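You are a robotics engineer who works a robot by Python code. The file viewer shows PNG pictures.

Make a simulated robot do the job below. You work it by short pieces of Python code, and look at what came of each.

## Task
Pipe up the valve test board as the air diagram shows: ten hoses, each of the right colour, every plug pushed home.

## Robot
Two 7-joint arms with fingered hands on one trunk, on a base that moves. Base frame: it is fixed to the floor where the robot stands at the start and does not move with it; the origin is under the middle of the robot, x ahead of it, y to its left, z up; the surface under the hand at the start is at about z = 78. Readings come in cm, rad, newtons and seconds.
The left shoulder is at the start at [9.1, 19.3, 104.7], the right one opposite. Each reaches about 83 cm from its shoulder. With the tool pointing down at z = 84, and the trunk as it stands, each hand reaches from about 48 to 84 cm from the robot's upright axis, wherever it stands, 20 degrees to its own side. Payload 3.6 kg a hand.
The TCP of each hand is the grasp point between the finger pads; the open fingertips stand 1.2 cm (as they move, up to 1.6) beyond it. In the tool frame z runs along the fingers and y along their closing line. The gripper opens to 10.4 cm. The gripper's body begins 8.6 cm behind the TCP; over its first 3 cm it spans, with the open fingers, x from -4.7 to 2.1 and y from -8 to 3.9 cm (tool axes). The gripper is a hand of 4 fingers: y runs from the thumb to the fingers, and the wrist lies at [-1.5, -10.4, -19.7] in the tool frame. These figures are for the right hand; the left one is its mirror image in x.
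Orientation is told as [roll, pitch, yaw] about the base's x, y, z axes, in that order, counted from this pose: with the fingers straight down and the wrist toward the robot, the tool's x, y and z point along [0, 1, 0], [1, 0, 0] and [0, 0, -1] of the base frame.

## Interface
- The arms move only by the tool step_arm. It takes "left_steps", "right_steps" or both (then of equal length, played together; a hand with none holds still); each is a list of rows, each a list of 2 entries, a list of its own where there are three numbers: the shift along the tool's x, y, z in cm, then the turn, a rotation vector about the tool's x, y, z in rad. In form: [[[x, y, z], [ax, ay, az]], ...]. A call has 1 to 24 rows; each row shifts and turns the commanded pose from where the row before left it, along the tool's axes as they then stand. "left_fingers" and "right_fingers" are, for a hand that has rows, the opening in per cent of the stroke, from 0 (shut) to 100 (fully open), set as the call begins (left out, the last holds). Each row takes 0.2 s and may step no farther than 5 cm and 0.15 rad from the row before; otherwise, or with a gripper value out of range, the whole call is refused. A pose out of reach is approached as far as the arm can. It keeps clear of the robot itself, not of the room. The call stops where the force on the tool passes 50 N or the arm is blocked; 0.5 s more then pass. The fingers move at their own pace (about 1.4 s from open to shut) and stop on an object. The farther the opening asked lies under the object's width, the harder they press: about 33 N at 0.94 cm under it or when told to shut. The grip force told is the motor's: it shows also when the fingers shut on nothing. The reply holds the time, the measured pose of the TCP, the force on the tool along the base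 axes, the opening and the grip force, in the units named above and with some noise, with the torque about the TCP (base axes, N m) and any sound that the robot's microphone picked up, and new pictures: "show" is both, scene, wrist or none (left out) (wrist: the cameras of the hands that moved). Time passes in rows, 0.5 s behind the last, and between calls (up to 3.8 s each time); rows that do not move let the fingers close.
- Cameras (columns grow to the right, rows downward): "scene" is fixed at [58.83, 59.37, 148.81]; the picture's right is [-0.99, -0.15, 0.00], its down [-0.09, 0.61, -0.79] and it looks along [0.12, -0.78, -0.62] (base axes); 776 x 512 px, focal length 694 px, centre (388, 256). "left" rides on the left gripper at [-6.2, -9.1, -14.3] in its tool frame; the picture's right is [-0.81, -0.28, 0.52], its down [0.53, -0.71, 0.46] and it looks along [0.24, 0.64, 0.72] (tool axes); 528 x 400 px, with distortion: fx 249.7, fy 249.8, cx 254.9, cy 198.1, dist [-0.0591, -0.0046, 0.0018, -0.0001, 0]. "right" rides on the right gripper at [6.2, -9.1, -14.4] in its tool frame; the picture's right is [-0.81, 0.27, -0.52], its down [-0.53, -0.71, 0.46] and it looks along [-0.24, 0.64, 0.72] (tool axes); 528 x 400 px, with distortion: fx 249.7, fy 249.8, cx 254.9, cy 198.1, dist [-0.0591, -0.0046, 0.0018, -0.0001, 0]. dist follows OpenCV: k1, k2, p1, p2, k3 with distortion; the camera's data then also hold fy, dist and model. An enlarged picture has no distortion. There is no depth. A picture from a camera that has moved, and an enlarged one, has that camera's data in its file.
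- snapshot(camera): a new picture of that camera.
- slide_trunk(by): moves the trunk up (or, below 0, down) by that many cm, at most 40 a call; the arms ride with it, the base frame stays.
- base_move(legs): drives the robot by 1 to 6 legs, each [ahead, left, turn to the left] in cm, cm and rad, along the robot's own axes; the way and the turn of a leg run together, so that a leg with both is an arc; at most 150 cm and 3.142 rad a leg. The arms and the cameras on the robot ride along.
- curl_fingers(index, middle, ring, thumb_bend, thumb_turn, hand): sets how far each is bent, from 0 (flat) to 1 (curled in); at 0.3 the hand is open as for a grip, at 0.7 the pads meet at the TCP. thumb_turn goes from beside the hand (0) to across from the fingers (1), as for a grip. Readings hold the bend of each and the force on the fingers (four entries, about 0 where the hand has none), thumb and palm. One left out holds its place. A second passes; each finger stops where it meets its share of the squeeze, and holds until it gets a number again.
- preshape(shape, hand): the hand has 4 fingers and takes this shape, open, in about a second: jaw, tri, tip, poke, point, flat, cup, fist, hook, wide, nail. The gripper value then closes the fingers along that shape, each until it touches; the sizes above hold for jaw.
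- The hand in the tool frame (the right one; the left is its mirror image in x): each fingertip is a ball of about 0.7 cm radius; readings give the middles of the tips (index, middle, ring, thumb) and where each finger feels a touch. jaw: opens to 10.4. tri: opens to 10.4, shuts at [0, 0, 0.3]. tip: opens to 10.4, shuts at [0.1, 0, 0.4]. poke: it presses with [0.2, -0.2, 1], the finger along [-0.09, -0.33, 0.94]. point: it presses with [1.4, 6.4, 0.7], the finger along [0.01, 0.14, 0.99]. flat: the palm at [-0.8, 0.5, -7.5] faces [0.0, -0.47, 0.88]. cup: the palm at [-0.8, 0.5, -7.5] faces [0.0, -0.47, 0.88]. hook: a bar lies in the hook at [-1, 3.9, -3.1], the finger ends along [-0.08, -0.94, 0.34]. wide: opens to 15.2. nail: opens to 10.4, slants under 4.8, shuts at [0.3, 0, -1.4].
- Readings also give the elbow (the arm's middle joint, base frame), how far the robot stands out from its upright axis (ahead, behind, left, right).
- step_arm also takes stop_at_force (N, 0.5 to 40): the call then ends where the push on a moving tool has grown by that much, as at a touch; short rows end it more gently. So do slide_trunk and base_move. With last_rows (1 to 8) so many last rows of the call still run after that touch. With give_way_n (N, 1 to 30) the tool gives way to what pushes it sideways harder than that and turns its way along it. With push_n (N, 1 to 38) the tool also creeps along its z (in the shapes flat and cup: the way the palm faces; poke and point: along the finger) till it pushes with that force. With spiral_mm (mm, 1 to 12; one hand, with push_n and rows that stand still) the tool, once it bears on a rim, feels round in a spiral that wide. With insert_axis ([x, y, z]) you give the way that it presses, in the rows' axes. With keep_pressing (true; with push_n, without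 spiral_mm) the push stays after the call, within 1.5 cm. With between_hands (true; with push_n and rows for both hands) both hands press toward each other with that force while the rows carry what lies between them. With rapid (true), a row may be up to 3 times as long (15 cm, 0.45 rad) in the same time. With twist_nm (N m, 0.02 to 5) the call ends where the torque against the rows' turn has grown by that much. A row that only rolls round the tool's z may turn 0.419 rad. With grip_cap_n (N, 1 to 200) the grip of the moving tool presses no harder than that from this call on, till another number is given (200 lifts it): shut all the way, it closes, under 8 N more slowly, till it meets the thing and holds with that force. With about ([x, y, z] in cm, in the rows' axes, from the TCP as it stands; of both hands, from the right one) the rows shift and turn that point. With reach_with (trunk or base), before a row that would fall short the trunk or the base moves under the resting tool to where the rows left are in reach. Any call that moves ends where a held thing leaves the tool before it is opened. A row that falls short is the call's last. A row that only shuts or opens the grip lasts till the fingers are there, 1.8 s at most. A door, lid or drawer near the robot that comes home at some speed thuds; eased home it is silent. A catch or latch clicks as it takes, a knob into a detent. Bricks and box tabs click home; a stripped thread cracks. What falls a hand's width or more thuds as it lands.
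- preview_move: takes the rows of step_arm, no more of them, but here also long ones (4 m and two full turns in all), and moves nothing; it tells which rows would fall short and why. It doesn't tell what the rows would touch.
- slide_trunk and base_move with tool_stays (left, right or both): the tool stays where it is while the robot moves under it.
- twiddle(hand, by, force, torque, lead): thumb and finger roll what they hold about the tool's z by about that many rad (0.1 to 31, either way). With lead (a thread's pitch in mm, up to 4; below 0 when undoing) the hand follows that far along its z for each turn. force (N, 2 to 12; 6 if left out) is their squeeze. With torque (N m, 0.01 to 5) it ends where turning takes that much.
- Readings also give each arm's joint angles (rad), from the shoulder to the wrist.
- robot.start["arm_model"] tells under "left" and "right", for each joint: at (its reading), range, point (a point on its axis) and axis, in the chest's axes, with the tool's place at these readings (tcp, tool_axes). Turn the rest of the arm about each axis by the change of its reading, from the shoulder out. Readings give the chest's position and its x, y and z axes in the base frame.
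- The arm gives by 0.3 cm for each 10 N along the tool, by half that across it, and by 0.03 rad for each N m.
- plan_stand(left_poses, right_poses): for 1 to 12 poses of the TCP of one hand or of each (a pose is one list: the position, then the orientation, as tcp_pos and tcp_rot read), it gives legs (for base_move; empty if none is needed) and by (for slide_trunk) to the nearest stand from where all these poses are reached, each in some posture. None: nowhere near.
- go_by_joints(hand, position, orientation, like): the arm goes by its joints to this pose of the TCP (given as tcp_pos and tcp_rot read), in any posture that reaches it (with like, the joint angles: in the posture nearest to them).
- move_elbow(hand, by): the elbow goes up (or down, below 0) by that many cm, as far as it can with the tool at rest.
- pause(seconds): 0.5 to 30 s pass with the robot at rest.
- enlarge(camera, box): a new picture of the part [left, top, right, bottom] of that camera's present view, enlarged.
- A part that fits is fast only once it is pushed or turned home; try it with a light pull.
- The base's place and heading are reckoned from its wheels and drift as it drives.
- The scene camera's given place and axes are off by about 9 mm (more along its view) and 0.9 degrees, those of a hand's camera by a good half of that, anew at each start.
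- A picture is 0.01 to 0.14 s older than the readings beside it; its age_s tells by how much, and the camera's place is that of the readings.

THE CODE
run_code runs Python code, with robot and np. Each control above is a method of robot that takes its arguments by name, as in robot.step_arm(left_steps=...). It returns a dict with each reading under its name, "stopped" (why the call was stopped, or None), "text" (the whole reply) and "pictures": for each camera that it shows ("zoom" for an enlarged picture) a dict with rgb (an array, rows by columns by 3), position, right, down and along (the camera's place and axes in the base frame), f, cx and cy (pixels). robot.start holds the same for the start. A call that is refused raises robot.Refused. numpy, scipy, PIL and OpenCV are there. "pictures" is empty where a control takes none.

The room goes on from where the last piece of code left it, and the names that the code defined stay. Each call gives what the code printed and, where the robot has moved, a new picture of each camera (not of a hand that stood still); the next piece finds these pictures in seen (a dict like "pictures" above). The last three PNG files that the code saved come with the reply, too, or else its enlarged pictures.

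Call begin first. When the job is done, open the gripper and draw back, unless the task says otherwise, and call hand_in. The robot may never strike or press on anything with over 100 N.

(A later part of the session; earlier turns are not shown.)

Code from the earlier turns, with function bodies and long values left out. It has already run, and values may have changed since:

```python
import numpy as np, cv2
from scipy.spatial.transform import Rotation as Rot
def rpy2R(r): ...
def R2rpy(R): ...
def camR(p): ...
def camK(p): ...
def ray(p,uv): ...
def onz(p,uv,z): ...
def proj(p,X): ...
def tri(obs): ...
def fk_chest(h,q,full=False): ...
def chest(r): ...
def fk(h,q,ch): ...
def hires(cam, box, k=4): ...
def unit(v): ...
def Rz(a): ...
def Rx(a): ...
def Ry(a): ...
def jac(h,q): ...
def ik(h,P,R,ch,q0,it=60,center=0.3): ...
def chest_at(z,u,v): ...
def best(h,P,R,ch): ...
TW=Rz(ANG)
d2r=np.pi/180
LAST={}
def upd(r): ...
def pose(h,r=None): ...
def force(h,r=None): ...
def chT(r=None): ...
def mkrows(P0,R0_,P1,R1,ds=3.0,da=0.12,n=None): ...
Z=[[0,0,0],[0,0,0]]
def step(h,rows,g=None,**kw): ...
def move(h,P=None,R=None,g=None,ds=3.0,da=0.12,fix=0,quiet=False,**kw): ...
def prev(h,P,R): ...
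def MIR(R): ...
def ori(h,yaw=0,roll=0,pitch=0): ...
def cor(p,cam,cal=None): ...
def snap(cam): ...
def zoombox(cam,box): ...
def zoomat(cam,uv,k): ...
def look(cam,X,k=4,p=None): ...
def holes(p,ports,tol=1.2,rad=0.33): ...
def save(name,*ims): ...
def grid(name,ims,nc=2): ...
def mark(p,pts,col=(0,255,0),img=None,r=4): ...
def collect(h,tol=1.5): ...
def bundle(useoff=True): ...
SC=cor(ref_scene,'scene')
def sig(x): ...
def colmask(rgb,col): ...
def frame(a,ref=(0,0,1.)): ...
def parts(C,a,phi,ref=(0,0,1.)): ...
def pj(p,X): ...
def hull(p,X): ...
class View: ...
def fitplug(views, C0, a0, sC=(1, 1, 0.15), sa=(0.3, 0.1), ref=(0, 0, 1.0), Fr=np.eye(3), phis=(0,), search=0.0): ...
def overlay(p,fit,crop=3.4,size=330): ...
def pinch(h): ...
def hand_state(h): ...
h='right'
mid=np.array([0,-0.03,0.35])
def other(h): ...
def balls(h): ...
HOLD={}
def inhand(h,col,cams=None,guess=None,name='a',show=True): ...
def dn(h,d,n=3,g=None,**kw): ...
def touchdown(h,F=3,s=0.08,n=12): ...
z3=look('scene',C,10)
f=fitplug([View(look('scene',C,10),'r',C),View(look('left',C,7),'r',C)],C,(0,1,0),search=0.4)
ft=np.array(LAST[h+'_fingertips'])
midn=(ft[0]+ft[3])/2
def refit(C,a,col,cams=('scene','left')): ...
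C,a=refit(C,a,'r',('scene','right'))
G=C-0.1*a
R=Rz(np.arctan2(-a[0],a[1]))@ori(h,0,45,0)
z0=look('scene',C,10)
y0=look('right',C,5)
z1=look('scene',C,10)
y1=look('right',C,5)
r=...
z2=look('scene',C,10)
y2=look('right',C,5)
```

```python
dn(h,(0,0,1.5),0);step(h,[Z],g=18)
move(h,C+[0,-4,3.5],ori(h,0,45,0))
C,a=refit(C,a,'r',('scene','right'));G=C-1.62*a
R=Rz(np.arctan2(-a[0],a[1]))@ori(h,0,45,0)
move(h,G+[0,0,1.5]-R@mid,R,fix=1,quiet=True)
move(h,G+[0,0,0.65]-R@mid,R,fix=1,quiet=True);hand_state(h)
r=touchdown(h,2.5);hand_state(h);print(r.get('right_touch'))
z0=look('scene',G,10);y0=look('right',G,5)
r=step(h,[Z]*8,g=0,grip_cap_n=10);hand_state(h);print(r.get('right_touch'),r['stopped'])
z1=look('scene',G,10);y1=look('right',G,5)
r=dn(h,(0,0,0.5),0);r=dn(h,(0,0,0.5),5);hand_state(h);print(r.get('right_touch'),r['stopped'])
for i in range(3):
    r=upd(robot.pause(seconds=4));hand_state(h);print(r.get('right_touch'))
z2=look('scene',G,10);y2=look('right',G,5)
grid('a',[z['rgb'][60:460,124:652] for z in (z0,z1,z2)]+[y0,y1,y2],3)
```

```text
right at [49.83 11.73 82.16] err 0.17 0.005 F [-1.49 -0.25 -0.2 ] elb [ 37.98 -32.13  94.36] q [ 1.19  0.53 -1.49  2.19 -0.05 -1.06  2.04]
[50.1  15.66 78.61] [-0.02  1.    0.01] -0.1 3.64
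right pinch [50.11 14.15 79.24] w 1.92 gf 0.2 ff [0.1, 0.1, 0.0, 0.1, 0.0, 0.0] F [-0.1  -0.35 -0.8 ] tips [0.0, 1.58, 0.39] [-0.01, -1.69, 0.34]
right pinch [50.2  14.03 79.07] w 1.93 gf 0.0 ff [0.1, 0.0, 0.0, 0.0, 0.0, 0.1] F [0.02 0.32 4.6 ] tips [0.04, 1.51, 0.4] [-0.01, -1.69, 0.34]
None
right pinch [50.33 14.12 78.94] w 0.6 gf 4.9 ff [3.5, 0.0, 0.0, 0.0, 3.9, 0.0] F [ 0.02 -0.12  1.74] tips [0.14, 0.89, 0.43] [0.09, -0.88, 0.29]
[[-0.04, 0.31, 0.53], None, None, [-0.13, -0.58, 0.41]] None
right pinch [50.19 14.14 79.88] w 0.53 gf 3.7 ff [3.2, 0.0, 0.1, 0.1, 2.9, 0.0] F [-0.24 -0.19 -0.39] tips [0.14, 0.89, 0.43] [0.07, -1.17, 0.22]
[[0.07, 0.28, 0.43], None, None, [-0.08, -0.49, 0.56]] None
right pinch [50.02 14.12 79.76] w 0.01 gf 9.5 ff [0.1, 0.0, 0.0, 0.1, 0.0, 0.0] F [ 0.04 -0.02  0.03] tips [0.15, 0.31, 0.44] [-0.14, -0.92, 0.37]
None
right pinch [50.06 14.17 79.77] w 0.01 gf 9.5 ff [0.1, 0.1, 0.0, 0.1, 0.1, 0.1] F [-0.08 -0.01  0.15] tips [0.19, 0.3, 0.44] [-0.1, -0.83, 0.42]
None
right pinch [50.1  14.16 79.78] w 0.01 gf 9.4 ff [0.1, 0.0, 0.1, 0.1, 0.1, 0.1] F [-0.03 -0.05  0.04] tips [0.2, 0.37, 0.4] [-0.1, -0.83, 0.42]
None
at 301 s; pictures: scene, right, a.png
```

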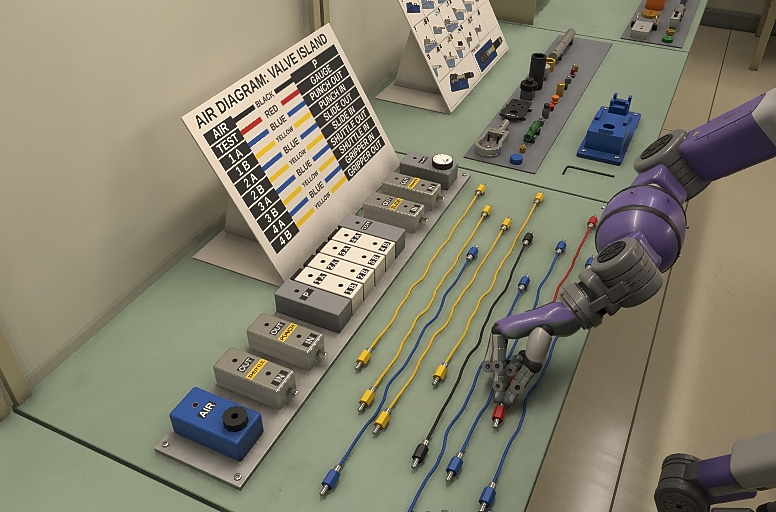

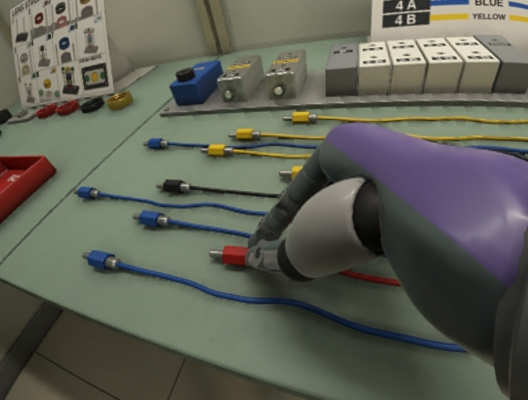

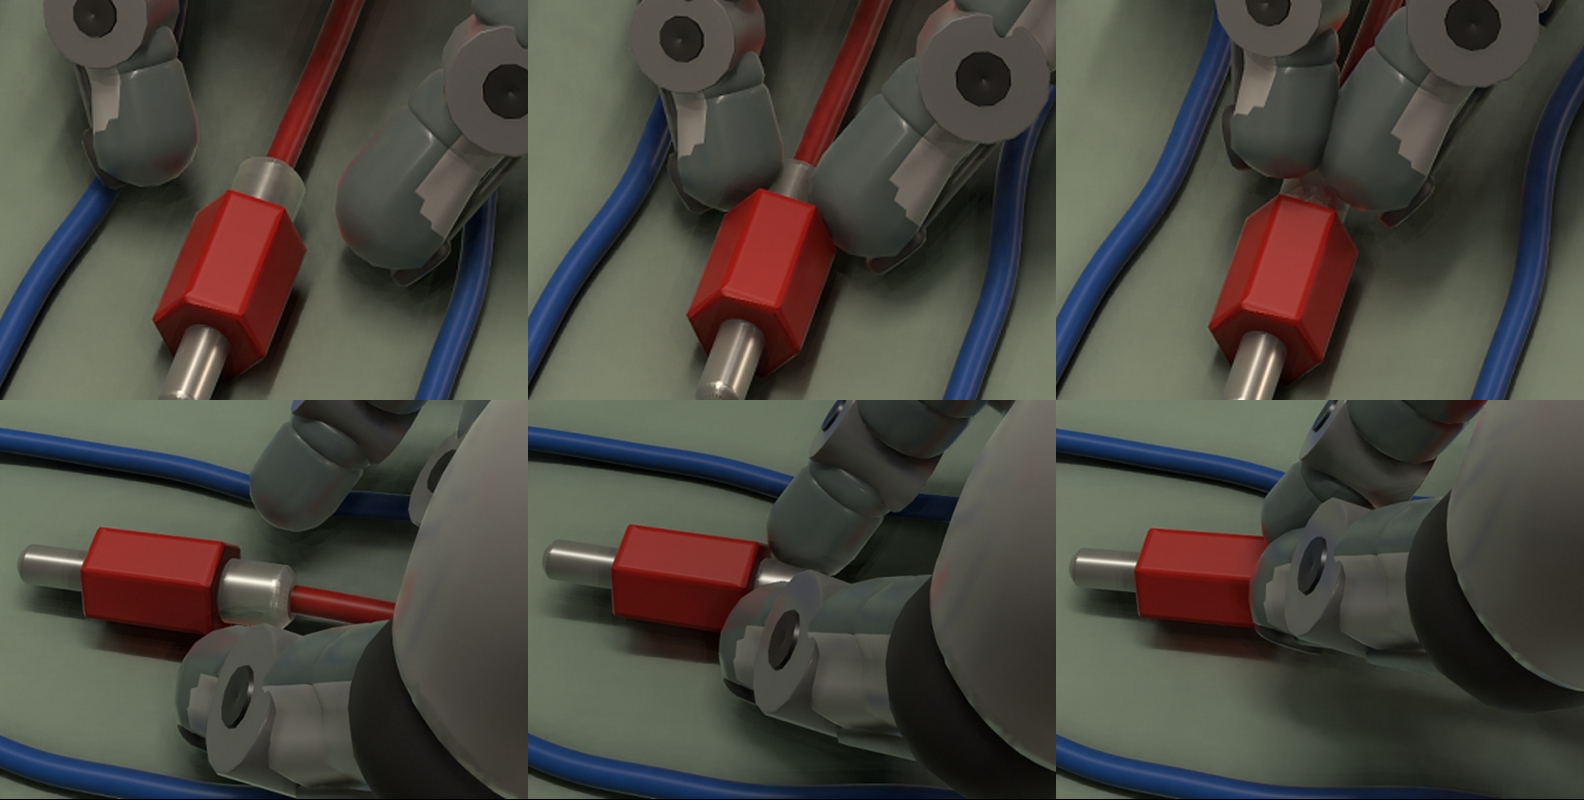

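```python
dn(h,(0,0,3),0);step(h,[Z],g=22)
move('right',(58,-14,98),ori('right',45,0,0))
h='left'
step(h,[Z],g=20)
move(h,(50,20,90),ori(h,0,10,0))
C,a=refit(C,a,'r',('left','right'));G=C+0.35*a
R=Rz(np.arctan2(-a[0],a[1]))@ori(h,0,0,0)
move(h,G+[0,0,1.8]-R@mid,R,fix=1)
move(h,G+[0,0,0.5]-R@mid,R,fix=1,quiet=True);hand_state(h)
r=touchdown(h,2.5);hand_state(h);print(r.get(h+'_touch'))
r=step(h,[Z]*8,g=0,grip_cap_n=10);hand_state(h);print(r.get(h+'_touch'),r['stopped'])
r=dn(h,(0,0,0.5),0);r=dn(h,(0,0,0.5),5);hand_state(h);print(r.get(h+'_touch'),r['stopped'])
y1=look(h,G,5)
for i in range(3):
    r=upd(robot.pause(seconds=6));hand_state(h);print(r.get(h+'_touch'))
y2=look(h,G,5);z2=look('right',G,6)
save('a',y1,y2,z2)
```

```text
right at [ 57.95 -14.32  97.92] err 0.33 0.004 F [-0.44 -0.97 -0.7 ] elb [ 34.78 -46.41 117.25] q [ 2.17  1.17 -1.64  2.21  1.42 -0.95  0.34]
left at [47.48 31.   92.79] err 11.63 0.204 F [0.62 0.71 0.4 ] elb [ 19.02  46.1  132.48] q [ 0.62  2.19 -0.89  2.51  2.54  0.34 -0.43]
[50.36 15.85 78.57] [-0.05  1.    0.01] -0.13 4.14
left at [47.82 30.87 92.47] err 18.94 0.329 F [-0.01 -0.32 -0.3 ] elb [ 19.72  46.03 132.43] q [ 0.58  2.19 -0.86  2.51  2.56  0.36 -0.44]
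left at [47.8  30.66 92.06] err 19.36 0.321 F [-0.02  0.41 -0.8 ] elb [ 20.53  46.39 132.4 ] q [ 0.53  2.19 -0.82  2.51  2.59  0.38 -0.46]
left pinch [47.68 30.55 91.72] w 1.99 gf 0.1 ff [0.1, 0.1, 0.0, 0.0, 0.0, 0.1] F [-0.02  0.41 -0.8 ] tips [-0.04, 1.6, 0.37] [0.02, -1.95, 0.3]
left pinch [47.65 30.49 90.89] w 1.99 gf 0.0 ff [0.1, 0.0, 0.0, 0.0, 0.0, 0.0] F [-0.23 -0.16  0.38] tips [-0.04, 1.6, 0.37] [0.02, -1.95, 0.3]
None
left pinch [47.79 30.77 90.95] w 0.0 gf 9.8 ff [0.1, 0.0, 0.0, 0.0, 0.1, 0.1] F [ 0.02  0.15 -0.12] tips [-0.17, 0.1, 0.25] [0.63, -0.13, 0.2]
None None
left pinch [47.6  30.62 91.7 ] w 0.0 gf 10.0 ff [0.1, 0.1, 0.1, 0.0, 0.0, 0.1] F [ 0.03  0.1  -0.02] tips [-0.17, 0.1, 0.25] [0.59, -0.56, 0.33]
None None
left pinch [47.71 30.55 91.62] w 0.0 gf 9.1 ff [0.0, 0.0, 0.0, 0.1, 0.0, 0.0] F [ 0.15 -0.07 -0.02] tips [-0.26, 0.29, 0.45] [0.59, -0.56, 0.33]
None
left pinch [47.73 30.64 91.8 ] w 0.0 gf 10.3 ff [0.0, 0.1, 0.0, 0.0, 0.0, 0.0] F [-0.1  -0.03 -0.02] tips [-0.34, -0.12, 0.32] [0.74, -0.05, 0.09]
None
left pinch [47.73 30.64 91.8 ] w 0.0 gf 10.5 ff [0.0, 0.0, 0.0, 0.1, 0.0, 0.0] F [ 0.06 -0.01  0.02] tips [-0.34, -0.12, 0.32] [0.74, -0.05, 0.09]
None
at 345 s; pictures: scene, right, left, a.png
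```

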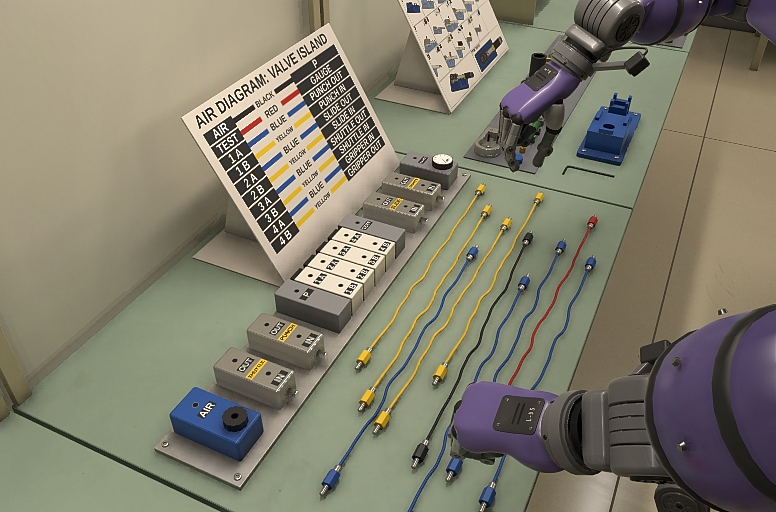

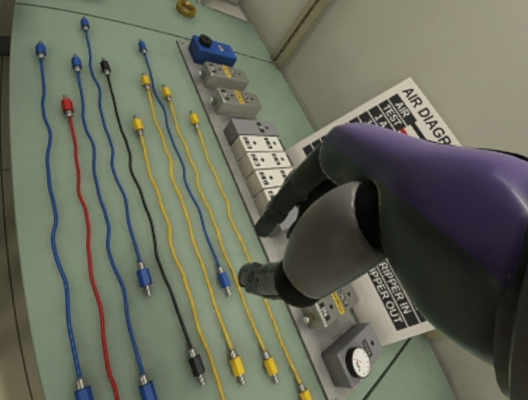

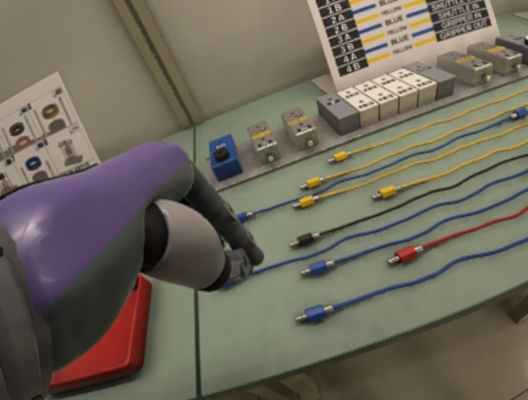

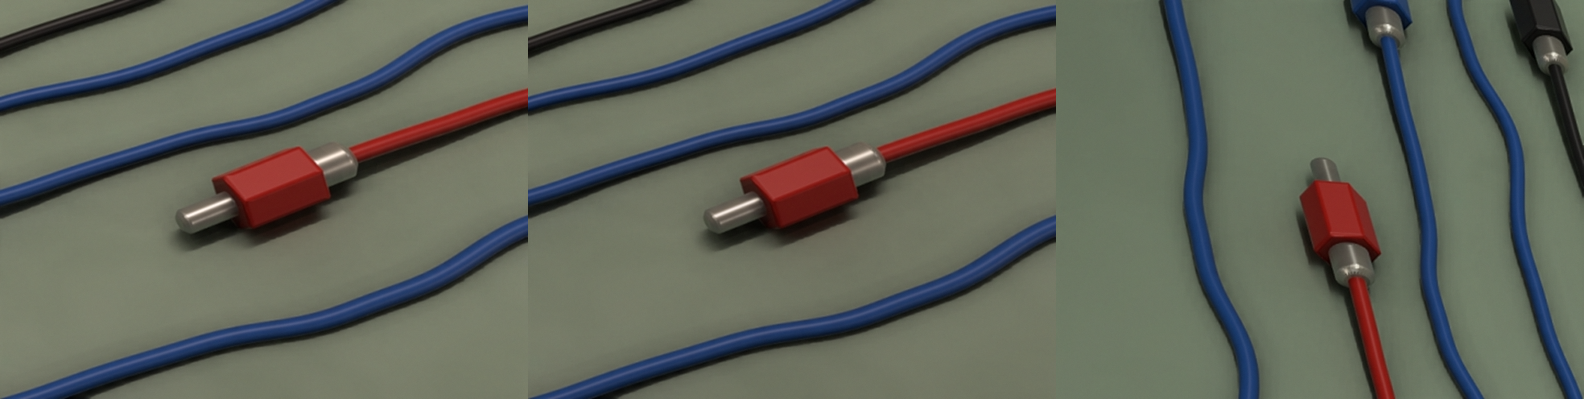

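```python
open('/workdir/lib.py','a').write('''
class Bad(Exception): pass
_move=move
def move(h,P=None,R=None,g=None,check=True,**kw):
    P0,Rr=pose(h)
    P=P0 if P is None else np.array(P,float);R=Rr if R is None else R
    if check and (np.linalg.norm(P-P0)>2.5 or np.linalg.norm(Rot.from_matrix(Rr.T@R).as_rotvec())>0.1):
        t=prev(h,P,R)['text']
        if not t.startswith('every'): raise Bad('reach %s %s: '%(h,P)+t)
    r=_move(h,P,R,g,**kw)
    if 'stop_at_force' not in kw and (r['stopped'] or np.linalg.norm(pose(h)[0]-P)>1.2): raise Bad('move %s ended short: %s'%(h,r['stopped']))
    return r
def trunk_to(z,**kw):
    by=z-LAST['chest position'][2]
    if abs(by)>1:
        r=upd(robot.slide_trunk(by=float(by),**kw));print('trunk',r['chest position'],r['stopped'])
def elbow(h): return TW.T@np.array(LAST[h+'_elbow'])
''')
exec(open('/workdir/lib.py').read())
step(h,[Z],g=20)
trunk_to(125)
print(pose('left')[0],pose('right')[0])
P=np.array([52,24,94.]);R=ori(h,0,10,0)
q,e,m=ik(h,P,R,chT(),[1.0,0.6,-0.6,2,0.5,-1.3,1.0]);print(q,e,m,fk(h,q,chT())[2][3])
print(prev(h,P,R)['text'])
```

```text
trunk [14.6, -4.44, 125.38] None
[ 47.74  30.48 100.03] [ 57.93 -14.07 105.82]
[ 0.49  1.27 -0.47  2.34  0.71 -1.03  1.03] 2.4868995751603507e-14 0.17329657080791527 [ 20.59  48.79 114.75]
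every row is in reach
left fingertips at the last pose, as now bent (base frame): [[58.4, 7.2, 93.7], [56.9, 9.5, 98.6], [57.1, 11.2, 99.1], [55.0, 8.2, 93.8]]
at 349 s; pictures: scene, right, left
```

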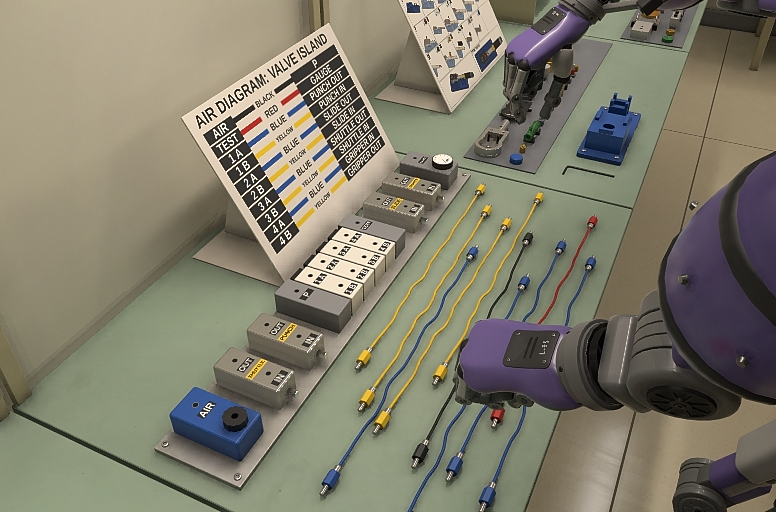

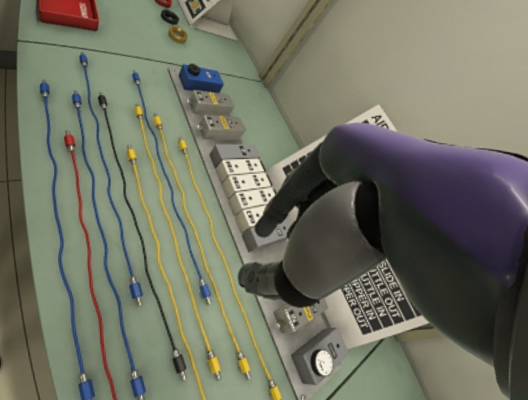

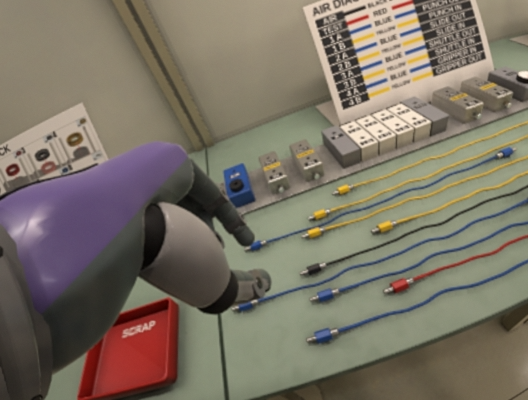

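```python
move(h,(51,20,86),ori(h,0,5,0))
C,a=refit(C,a,'r',('left','right'));G=C+0.35*a
R=Rz(np.arctan2(-a[0],a[1]))@ori(h,0,0,0)
move(h,G+[0,0,1.8]-R@mid,R,fix=1)
move(h,G+[0,0,0.5]-R@mid,R,fix=1,quiet=True);hand_state(h)
r=touchdown(h,2.5);hand_state(h);print(r.get(h+'_touch'))
r=step(h,[Z]*8,g=0,grip_cap_n=10);hand_state(h);print(r.get(h+'_touch'),r['stopped'])
r=dn(h,(0,0,0.5),0);r=dn(h,(0,0,0.5),5);hand_state(h);print(r.get(h+'_touch'),r['stopped'])
y1=look(h,G,5)
for i in range(3):
    r=upd(robot.pause(seconds=6));hand_state(h);print(r.get(h+'_touch'))
y2=look(h,G,5);z2=look('right',G,6)
save('a',y1,y2,z2)
```

```text
Traceback (most recent call last):
  File "code34", line 2, in <module>
    move(h,(51,20,86),ori(h,0,5,0))
    ~~~~^^^^^^^^^^^^^^^^^^^^^^^^^^^
Bad: reach left [51. 20. 86.]: left hand would fall short: row 6, 7, 8 (row 6: joint 2, 5 at its end (1 is at the shoulder); short by 0.8 cm and 0.017 rad; another posture of the arm reaches the last pose; with reach_with the robot looks for a place from which the rows are in reach)
left fingertips at the last pose, as now bent (base frame): [[56.3, 3.7, 85.7], [54.7, 5.6, 90.7], [54.9, 7.3, 91.4], [52.9, 4.7, 85.8]]
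at 349 s; pictures: scene
```

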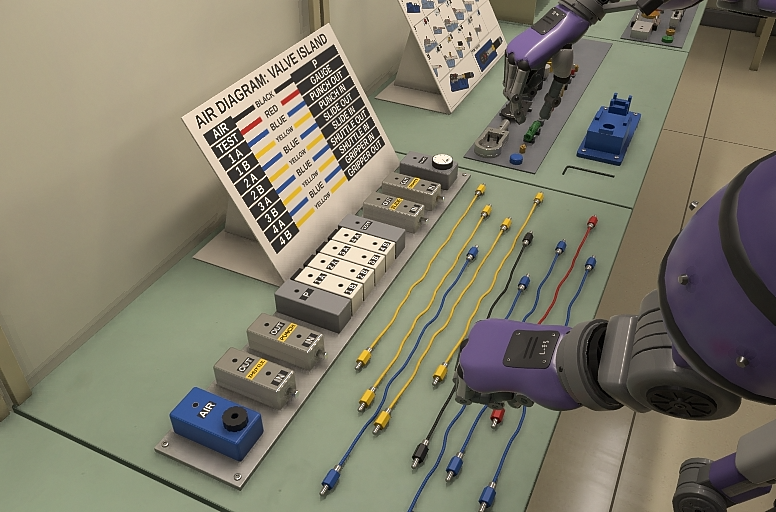

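```python
print(LAST['left_joint angles'],elbow('left'))
move(h,(54,30,100),ori(h,0,10,0))
r=upd(robot.move_elbow(hand=h,by=-28));print(r['stopped'],r['left_joint angles'],elbow(h))
print(prev(h,(51,20,86),ori(h,0,5,0))['text'])
```

```text
[0.061, 2.313, -0.613, 2.449, 2.368, 0.517, -0.101] [ 24.11  44.07 142.92]
left at [54.13 30.15 99.99] err 0.20 0.010 F [ 0.63 -0.02  0.2 ] elb [ 31.1   38.36 145.37] q [-0.16  2.52 -0.28  2.23  2.56  0.28 -0.03]
None [-0.147, 2.475, -0.267, 2.234, 2.688, 0.257, -0.182] [ 30.56  39.29 144.74]
left hand would fall short: row 4, 5, 6, 7, 8 (row 4: joint 2, 5 at its end (1 is at the shoulder); short by 1.1 cm and 0.017 rad; another posture of the arm reaches the last pose; with reach_with the robot looks for a place from which the rows are in reach)
left fingertips at the last pose, as now bent (base frame): [[56.3, 3.5, 85.6], [54.6, 5.4, 90.6], [54.8, 7.1, 91.2], [52.9, 4.6, 85.7]]
at 351 s; pictures: scene, left
```

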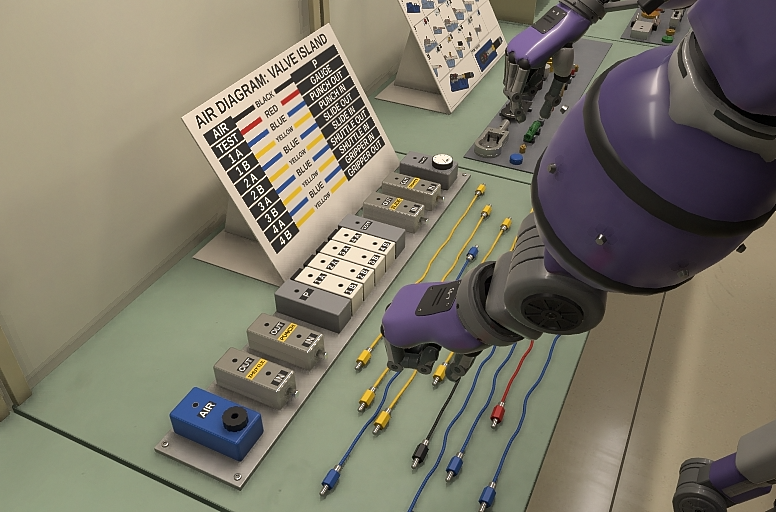

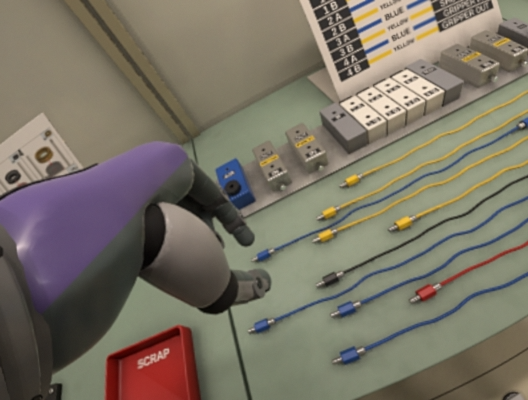

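```python
open('/workdir/lib.py','a').write('''
def goj(h,P,R,like):
    r=upd(robot.go_by_joints(hand=h,position=(TW@np.array(P,float)).tolist(),orientation=R2rpy(TW@R).tolist(),like=[float(x) for x in like]))
    print('goj',r['stopped'],np.array(r[h+'_joint angles']),elbow(h))
    if r['stopped']: raise Bad(r['stopped'])
''')
exec(open('/workdir/lib.py').read())
move('right',(58,-24,106),ori('right',45,0,0))
goj(h,(58,26,102),ori(h,0,10,0),[0.9,0.7,-0.5,2.1,0.7,-1.3,0.9])
move(h,(51,20,86),ori(h,0,5,0))
C,a=refit(C,a,'r',('left','right'));G=C+0.35*a
R=Rz(np.arctan2(-a[0],a[1]))@ori(h,0,0,0)
move(h,G+[0,0,1.8]-R@mid,R,fix=1)
move(h,G+[0,0,0.5]-R@mid,R,fix=1,quiet=True);hand_state(h)
r=touchdown(h,2.5);hand_state(h);print(r.get(h+'_touch'))
r=step(h,[Z]*8,g=0,grip_cap_n=10);hand_state(h);print(r.get(h+'_touch'),r['stopped'])
r=dn(h,(0,0,0.5),0);r=dn(h,(0,0,0.5),5);hand_state(h);print(r.get(h+'_touch'),r['stopped'])
y1=look(h,G,5)
for i in range(3):
    r=upd(robot.pause(seconds=6));hand_state(h);print(r.get(h+'_touch'))
y2=look(h,G,5);z2=look('right',G,6)
save('a',y1,y2,z2)
```

```text
right at [ 58.11 -24.07 106.2 ] err 0.24 0.005 F [0.58 0.49 0.1 ] elb [ 27.48 -48.4  120.68] q [ 1.38  1.29 -0.91  2.02  1.57 -1.11 -0.11]
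goj None [ 0.69  0.94 -0.16  2.18  0.91 -1.47  0.66] [ 25.63  44.59 107.95]
left at [51.14 20.02 85.99] err 0.14 0.005 F [0.58 0.49 1.4 ] elb [ 17.32  40.55 101.64] q [ 0.28  0.78 -0.37  2.26  0.33 -1.23  0.76]
[50.53 15.72 78.47] [-0.08  1.   -0.  ] -0.08 3.67
left at [50.67 16.19 80.74] err 0.18 0.001 F [-0.38 -1.16  0.8 ] elb [17.66 35.27 97.63] q [ 0.29  0.56 -0.55  2.15 -0.02 -1.31  0.83]
left pinch [50.42 16.04 79.06] w 2.07 gf 0.0 ff [0.1, 0.1, 0.0, 0.1, 0.0, 0.0] F [0.22 1.32 3.3 ] tips [0.06, 1.71, 0.38] [0.02, -1.79, 0.36]
left pinch [50.51 16.09 79.11] w 1.93 gf 0.1 ff [0.0, 0.1, 0.0, 0.0, 0.1, 0.0] F [-0.04 -0.05  4.95] tips [0.05, 1.57, 0.4] [0.02, -1.79, 0.36]
None
left pinch [50.82 15.96 79.07] w 0.0 gf 5.4 ff [7.6, 0.0, 0.1, 0.0, 6.6, 0.0] F [1.53 0.16 7.02] tips [-0.03, 1.11, 0.63] [-0.05, -0.99, 0.36]
[[-0.04, 0.72, 0.76], None, None, [0.01, -0.61, 0.72]] None
left pinch [50.63 15.8  79.88] w 0.0 gf 5.2 ff [5.6, 0.0, 0.1, 0.0, 5.8, 0.0] F [-0.07  0.39 -0.2 ] tips [-0.14, 1.01, 0.55] [-0.05, -0.99, 0.36]
[[-0.02, 0.66, 0.8], None, None, [-0.1, -0.61, 0.66]] None
left pinch [50.63 15.8  79.87] w 0.0 gf 4.3 ff [5.8, 0.0, 0.0, 0.1, 5.9, 0.1] F [ 0.   -0.1  -0.11] tips [-0.14, 1.01, 0.55] [-0.05, -0.99, 0.36]
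[[0.01, 0.6, 0.83], None, None, [0.0, -0.62, 0.65]]
left pinch [50.63 15.8  79.87] w 0.0 gf 4.6 ff [5.7, 0.0, 0.0, 0.0, 5.7, 0.0] F [-0.04 -0.1  -0.13] tips [-0.14, 1.01, 0.55] [-0.05, -0.99, 0.36]
[[0.05, 0.59, 0.77], None, None, [-0.04, -0.57, 0.66]]
left pinch [50.63 15.8  79.87] w 0.0 gf 5.0 ff [5.7, 0.0, 0.0, 0.1, 5.8, 0.0] F [ 0.03 -0.09 -0.15] tips [-0.14, 1.01, 0.55] [-0.05, -0.99, 0.36]
[[0.0, 0.58, 0.85], None, None, [0.09, -0.58, 0.73]]
at 383 s; pictures: scene, right, left, a.png
```

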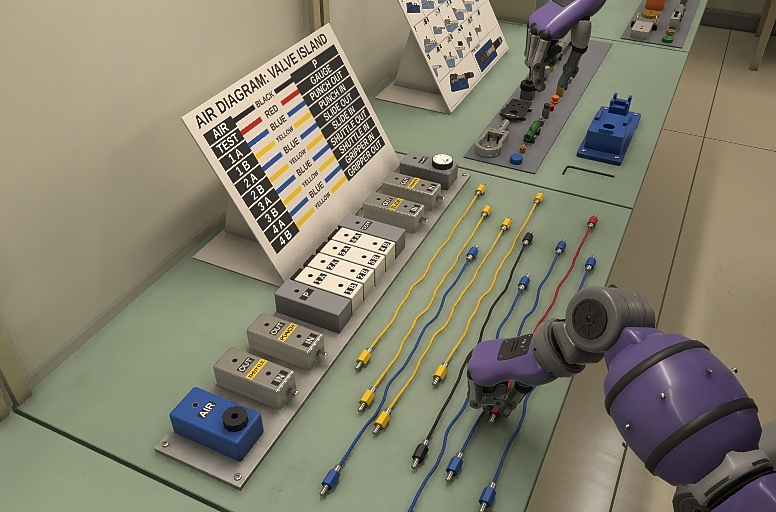

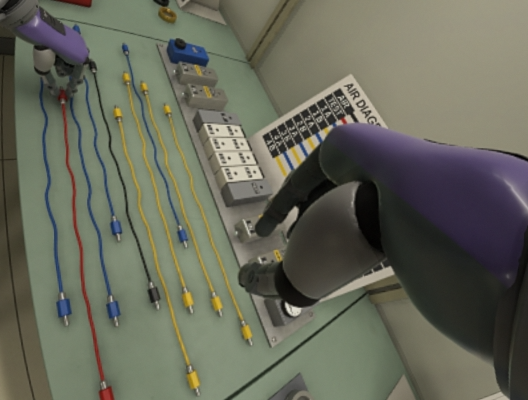

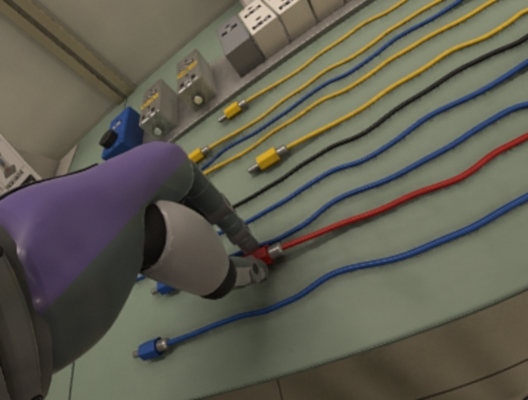

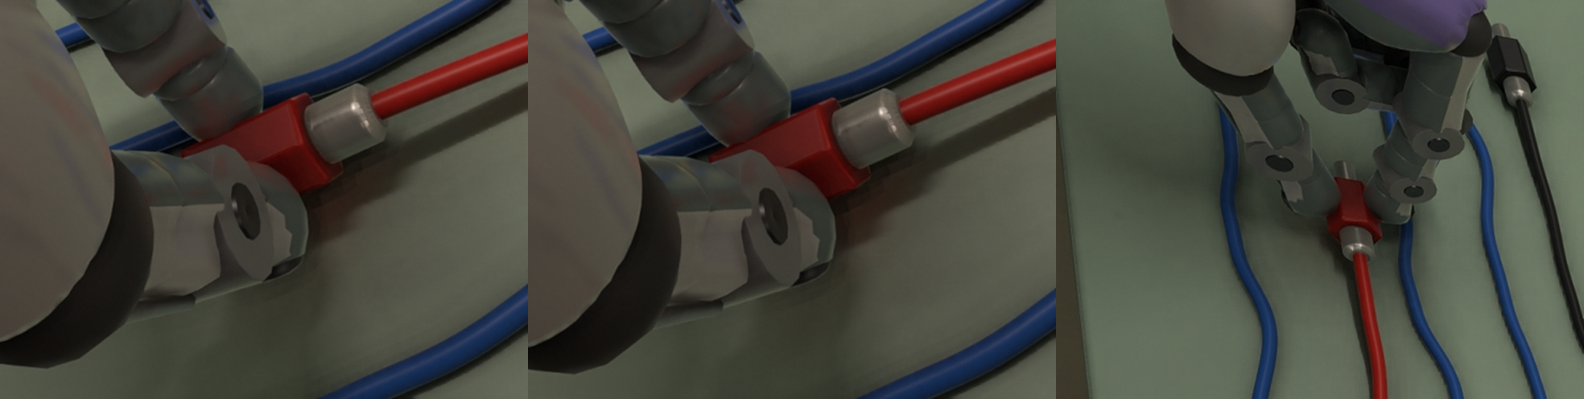

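```python
HOLD['left']=(np.array([-0.35,0,0.8]),np.array([1.,0,0]))
move(h,pose(h)[0]+[1,-1.5,6],None,ds=1.0);hand_state(h)
print(prev(h,(60,6,93),ori(h,0,90,0))['text'])
move(h,(56,9,90),ori(h,0,45,0),ds=1.0,da=0.06);hand_state(h)
z1=snap('right');z2=snap('scene')
move(h,(60,6,93),ori(h,0,90,0),ds=1.0,da=0.06);hand_state(h)
save('a',z1,z2)
```

```text
left at [51.56 14.44 86.18] err 0.16 0.000 F [ 0.07  0.12 -0.1 ] elb [21.01 33.73 97.3 ] q [ 0.41  0.52 -0.55  2.25  0.04 -1.52  0.79]
left pinch [51.58 14.35 85.73] w 0.0 gf 4.9 ff [5.6, 0.0, 0.0, 0.0, 5.7, 0.1] F [ 0.07  0.12 -0.1 ] tips [-0.14, 1.01, 0.55] [-0.05, -0.99, 0.36]
every row is in reach
left fingertips at the last pose, as now bent (base frame): [[60.0, -12.5, 93.2], [60.3, -6.6, 92.2], [60.4, -5.8, 90.7], [58.1, -11.9, 93.1]]
left at [56.2   9.1  89.98] err 0.22 0.005 F [-0.77  0.81  1.1 ] elb [19.07 34.75 97.66] q [ 0.34  0.54 -0.25  2.04  0.87 -0.92  0.65]
left pinch [56.21  8.71 89.73] w 0.0 gf 4.9 ff [5.5, 0.0, 0.0, 0.1, 5.4, 0.0] F [-0.77  0.81  1.1 ] tips [-0.14, 1.01, 0.55] [-0.05, -0.99, 0.36]
left at [59.68  6.1  93.14] err 0.37 0.012 F [0.23 0.28 0.  ] elb [20.6  27.96 94.79] q [ 0.37  0.28 -0.12  1.57  1.85 -0.81 -0.  ]
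left pinch [59.66  5.67 93.25] w 0.0 gf 5.2 ff [5.5, 0.0, 0.0, 0.1, 5.5, 0.2] F [0.23 0.28 0.  ] tips [-0.17, 0.95, 0.5] [-0.05, -0.99, 0.36]
at 392 s; pictures: scene, left, a.png
```

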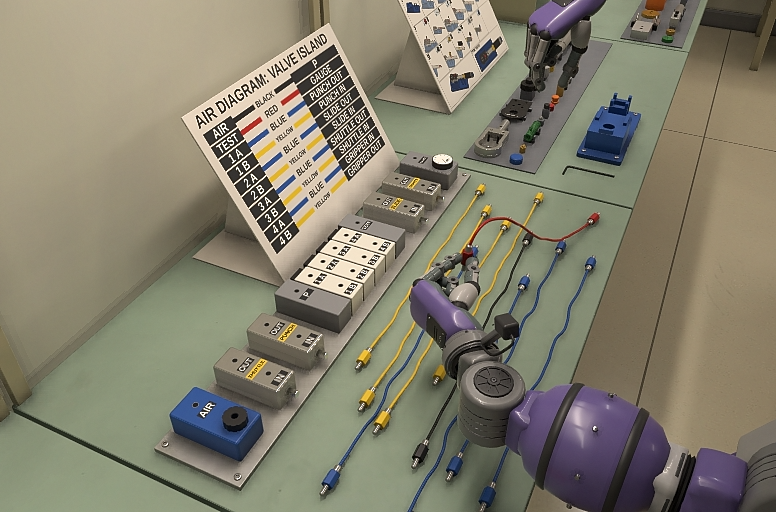

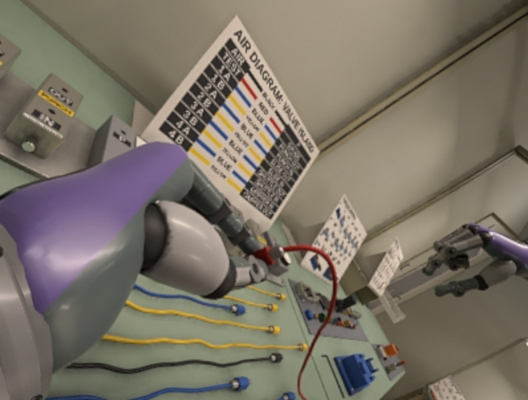

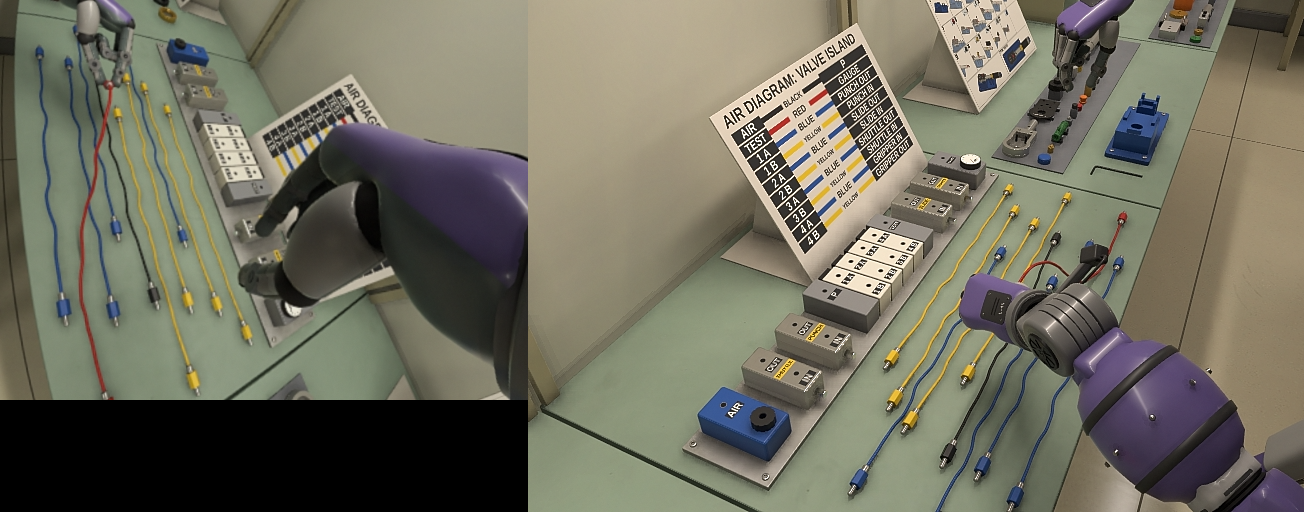

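```python
I='right';K='left'
RI=ori(I,90,-45,0)
move(I,(55,-8,105),ori(I,75,-30,0),g=26)
move(I,(53,4.5,102),RI)
move(I,(54,5.5,96.5),RI)
f,ims=inhand(K,'r',[K,I,'scene'])
print(f)
```

```text
right at [ 54.87  -7.85 104.97] err 0.20 0.007 F [-0.42 -0.34  0.6 ] elb [ 35.4  -43.01 116.28] q [ 1.39  0.96 -1.08  2.41  0.92 -1.17 -0.08]
right at [ 52.92   4.35 101.89] err 0.20 0.011 F [ 0.04 -0.82  0.1 ] elb [ 40.29 -33.86 109.86] q [ 1.31  0.59 -1.29  2.39  0.43 -1.22 -0.14]
right at [53.94  5.56 96.48] err 0.08 0.004 F [-0.38 -0.12  0.3 ] elb [ 39.1  -33.49 107.61] q [ 1.21  0.58 -1.38  2.26  0.27 -1.07 -0.15]
inhand C [-0.24 -0.08  1.19] a [ 0.98  0.13 -0.12] theta -97.1 tip [2.03 0.21 0.91] phi 0.49 score 1.48
{'C': array([59.8 ,  4.81, 93.47]), 'a': array([ 0.12,  0.13, -0.98]), 'phi': np.float64(0.4916748407056476), 'ref': array([ 1.,  0., -0.]), 'score': np.float64(1.4781841266472566)}
at 399 s; pictures: scene, right, a.png
```

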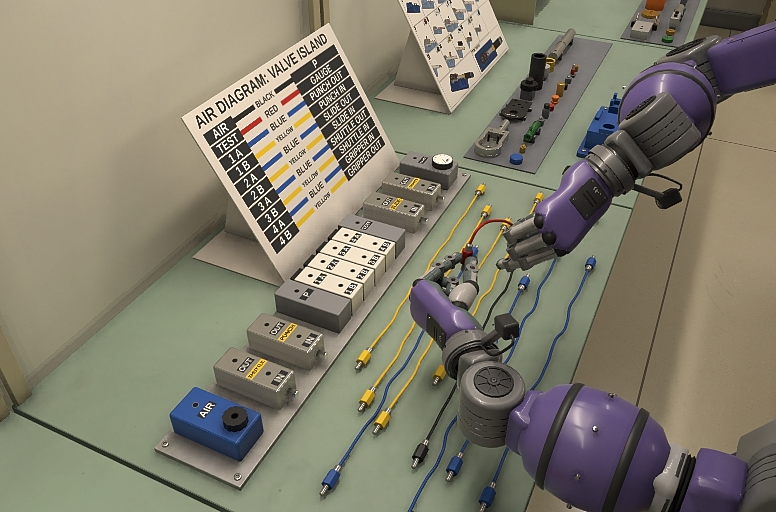

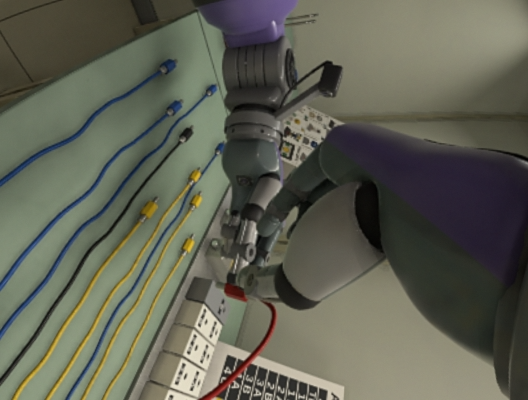

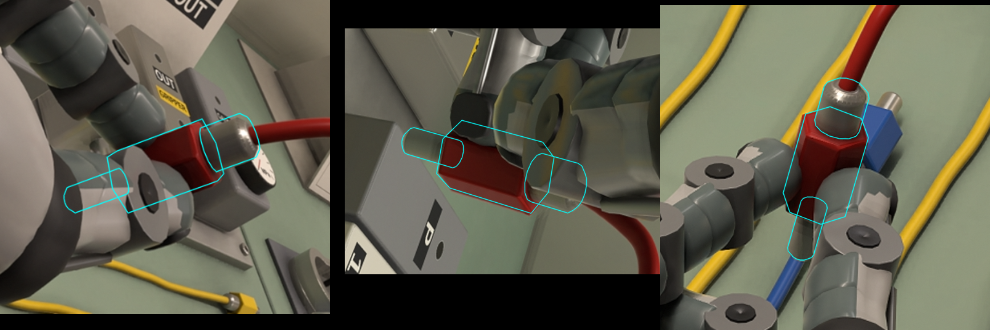

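```python
def take_pose(I,K,f,s,th=45):
    a=f['a'];RK=pose(K)[1]
    y=unit(-RK[:,2]+a*(a@RK[:,2]))
    fw=np.cross(a,y);fw*=np.sign(fw@RK[:,1])
    z=np.cos(th*d2r)*a+np.sin(th*d2r)*fw
    R=np.array([np.cross(y,z),y,z]).T
    return f['C']+s*a,R
step(I,[Z],g=19)
G,R=take_pose(I,K,f,-0.78);print(G,R)
move(I,G-R@mid-2.5*R[:,2],R,fix=1)
move(I,G-R@mid,R,ds=0.5,fix=2,stop_at_force=3);hand_state(I);hand_state(K)
ims=[look(c,G,k) for c,k in ((K,4.5),(I,4.5),('scene',12))]
save('a',*[mark(z,[G]) for z in ims])
```

```text
[59.7   4.71 94.24] [[-0.61 -0.02  0.79]
 [ 0.09  0.99  0.1 ]
 [-0.78  0.13 -0.61]]
right at [57.45  4.32 95.89] err 0.16 0.006 F [ 0.72 -0.3   0.4 ] elb [ 35.97 -36.2  106.37] q [ 1.1   0.68 -1.33  2.19  0.09 -0.77 -0.13]
STOP right stopped in row 5 (right hand): the force on the tool changed by as much as was asked (hand on the other arm); the commanded pose now lies on the row's line, as far along as the tool got
right at [59.15  4.56 94.67] err 0.37 0.003 F [-2.25 -0.17  0.6 ] elb [ 36.76 -35.59 106.34] q [ 1.12  0.65 -1.33  2.1   0.12 -0.71 -0.15]
right pinch [59.41  4.52 94.48] w 2.02 gf 0.0 ff [0.0, 0.0, 0.1, 0.1, 0.1, 0.0] F [-2.25 -0.17  0.6 ] tips [-0.02, 1.68, 0.33] [0.0, -1.82, 0.3]
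left pinch [59.77  5.72 93.09] w 0.0 gf 10.0 ff [0.0, 0.0, 0.0, 0.0, 0.0, 0.0] F [ 1.09 -0.82 -0.5 ] tips [-0.17, 0.35, 0.35] [0.24, -0.52, 0.38]
at 405 s; pictures: scene, right, a.png
```

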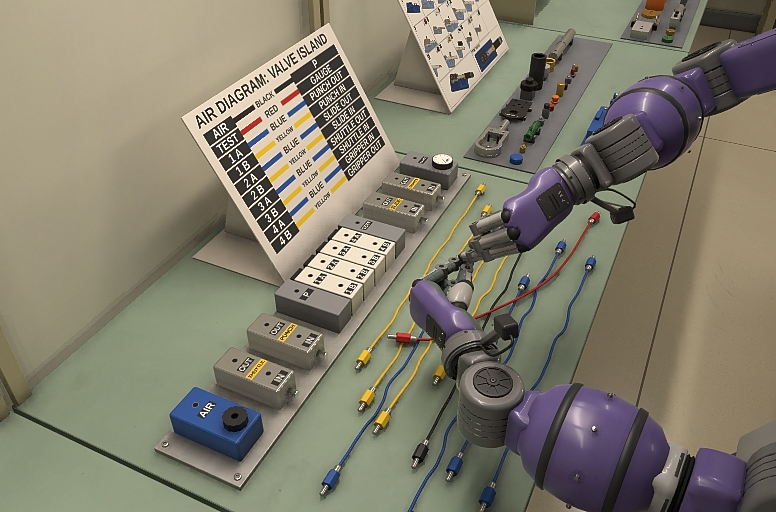

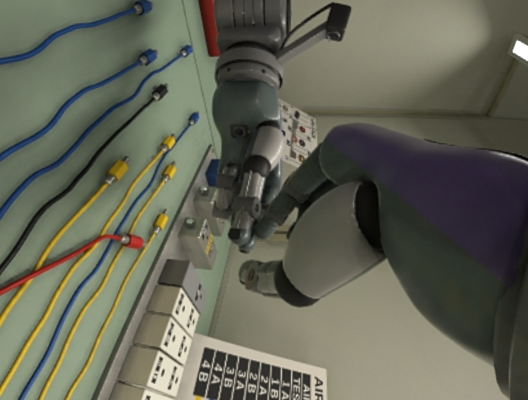

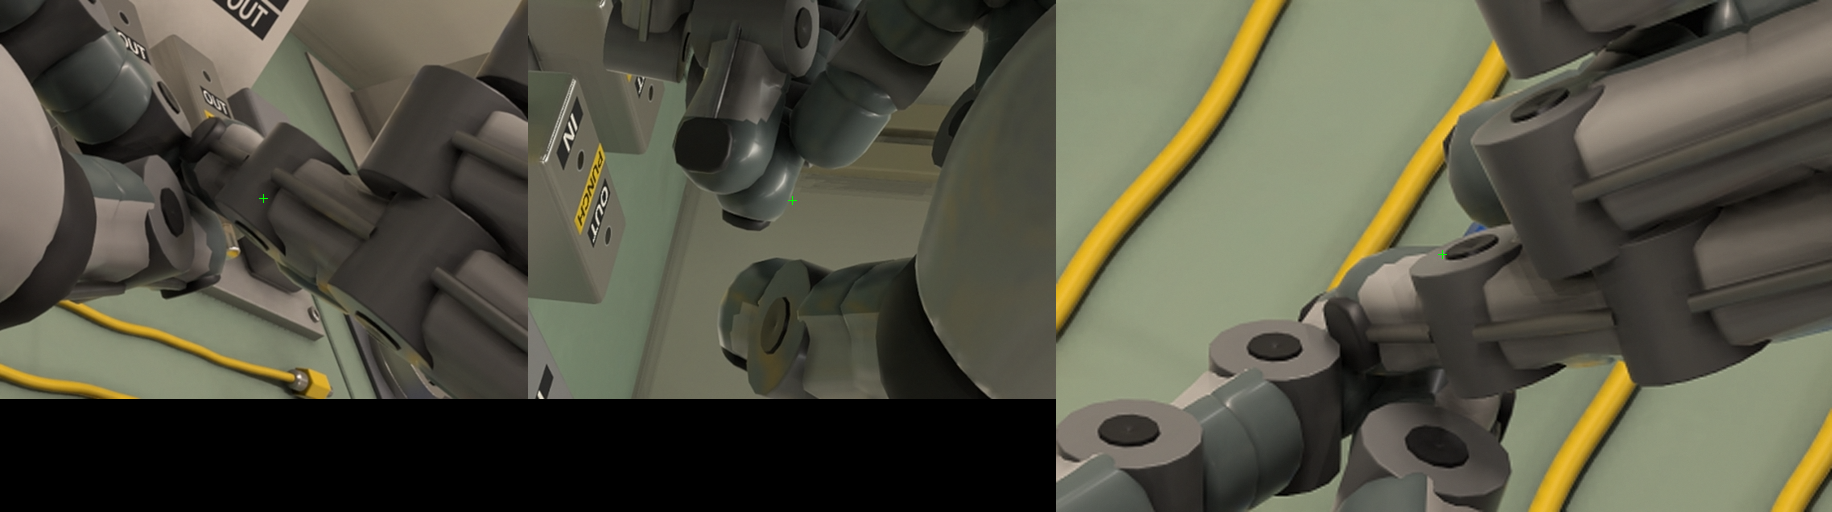

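```python
P,R=pose(I);move(I,P-5*R[:,2],R,quiet=True)
move(K,(56,22,95),ori(K,0,45,0),g=22)
move(I,(56,-8,96),ori(I,20,20,0))
X=onz(SC,(402,338),79);print(X)
ims=[look('scene',X,6),look(I,X,4),look(K,X,4)]
save('a',*ims)
```

```text
left at [56.02 21.9  95.07] err 0.12 0.006 F [-0.49 -0.78  0.1 ] elb [ 17.44  44.   105.21] q [ 0.26  0.9  -0.02  1.99  1.37 -0.87  0.47]
right at [56.03 -7.86 96.23] err 0.27 0.009 F [ 0.51 -0.99  1.4 ] elb [ 31.66 -41.35 107.84] q [ 0.95  0.87 -0.78  2.16  0.92 -1.13  0.77]
[66.96  8.84 79.  ]
at 413 s; pictures: scene, right, left, a.png
```

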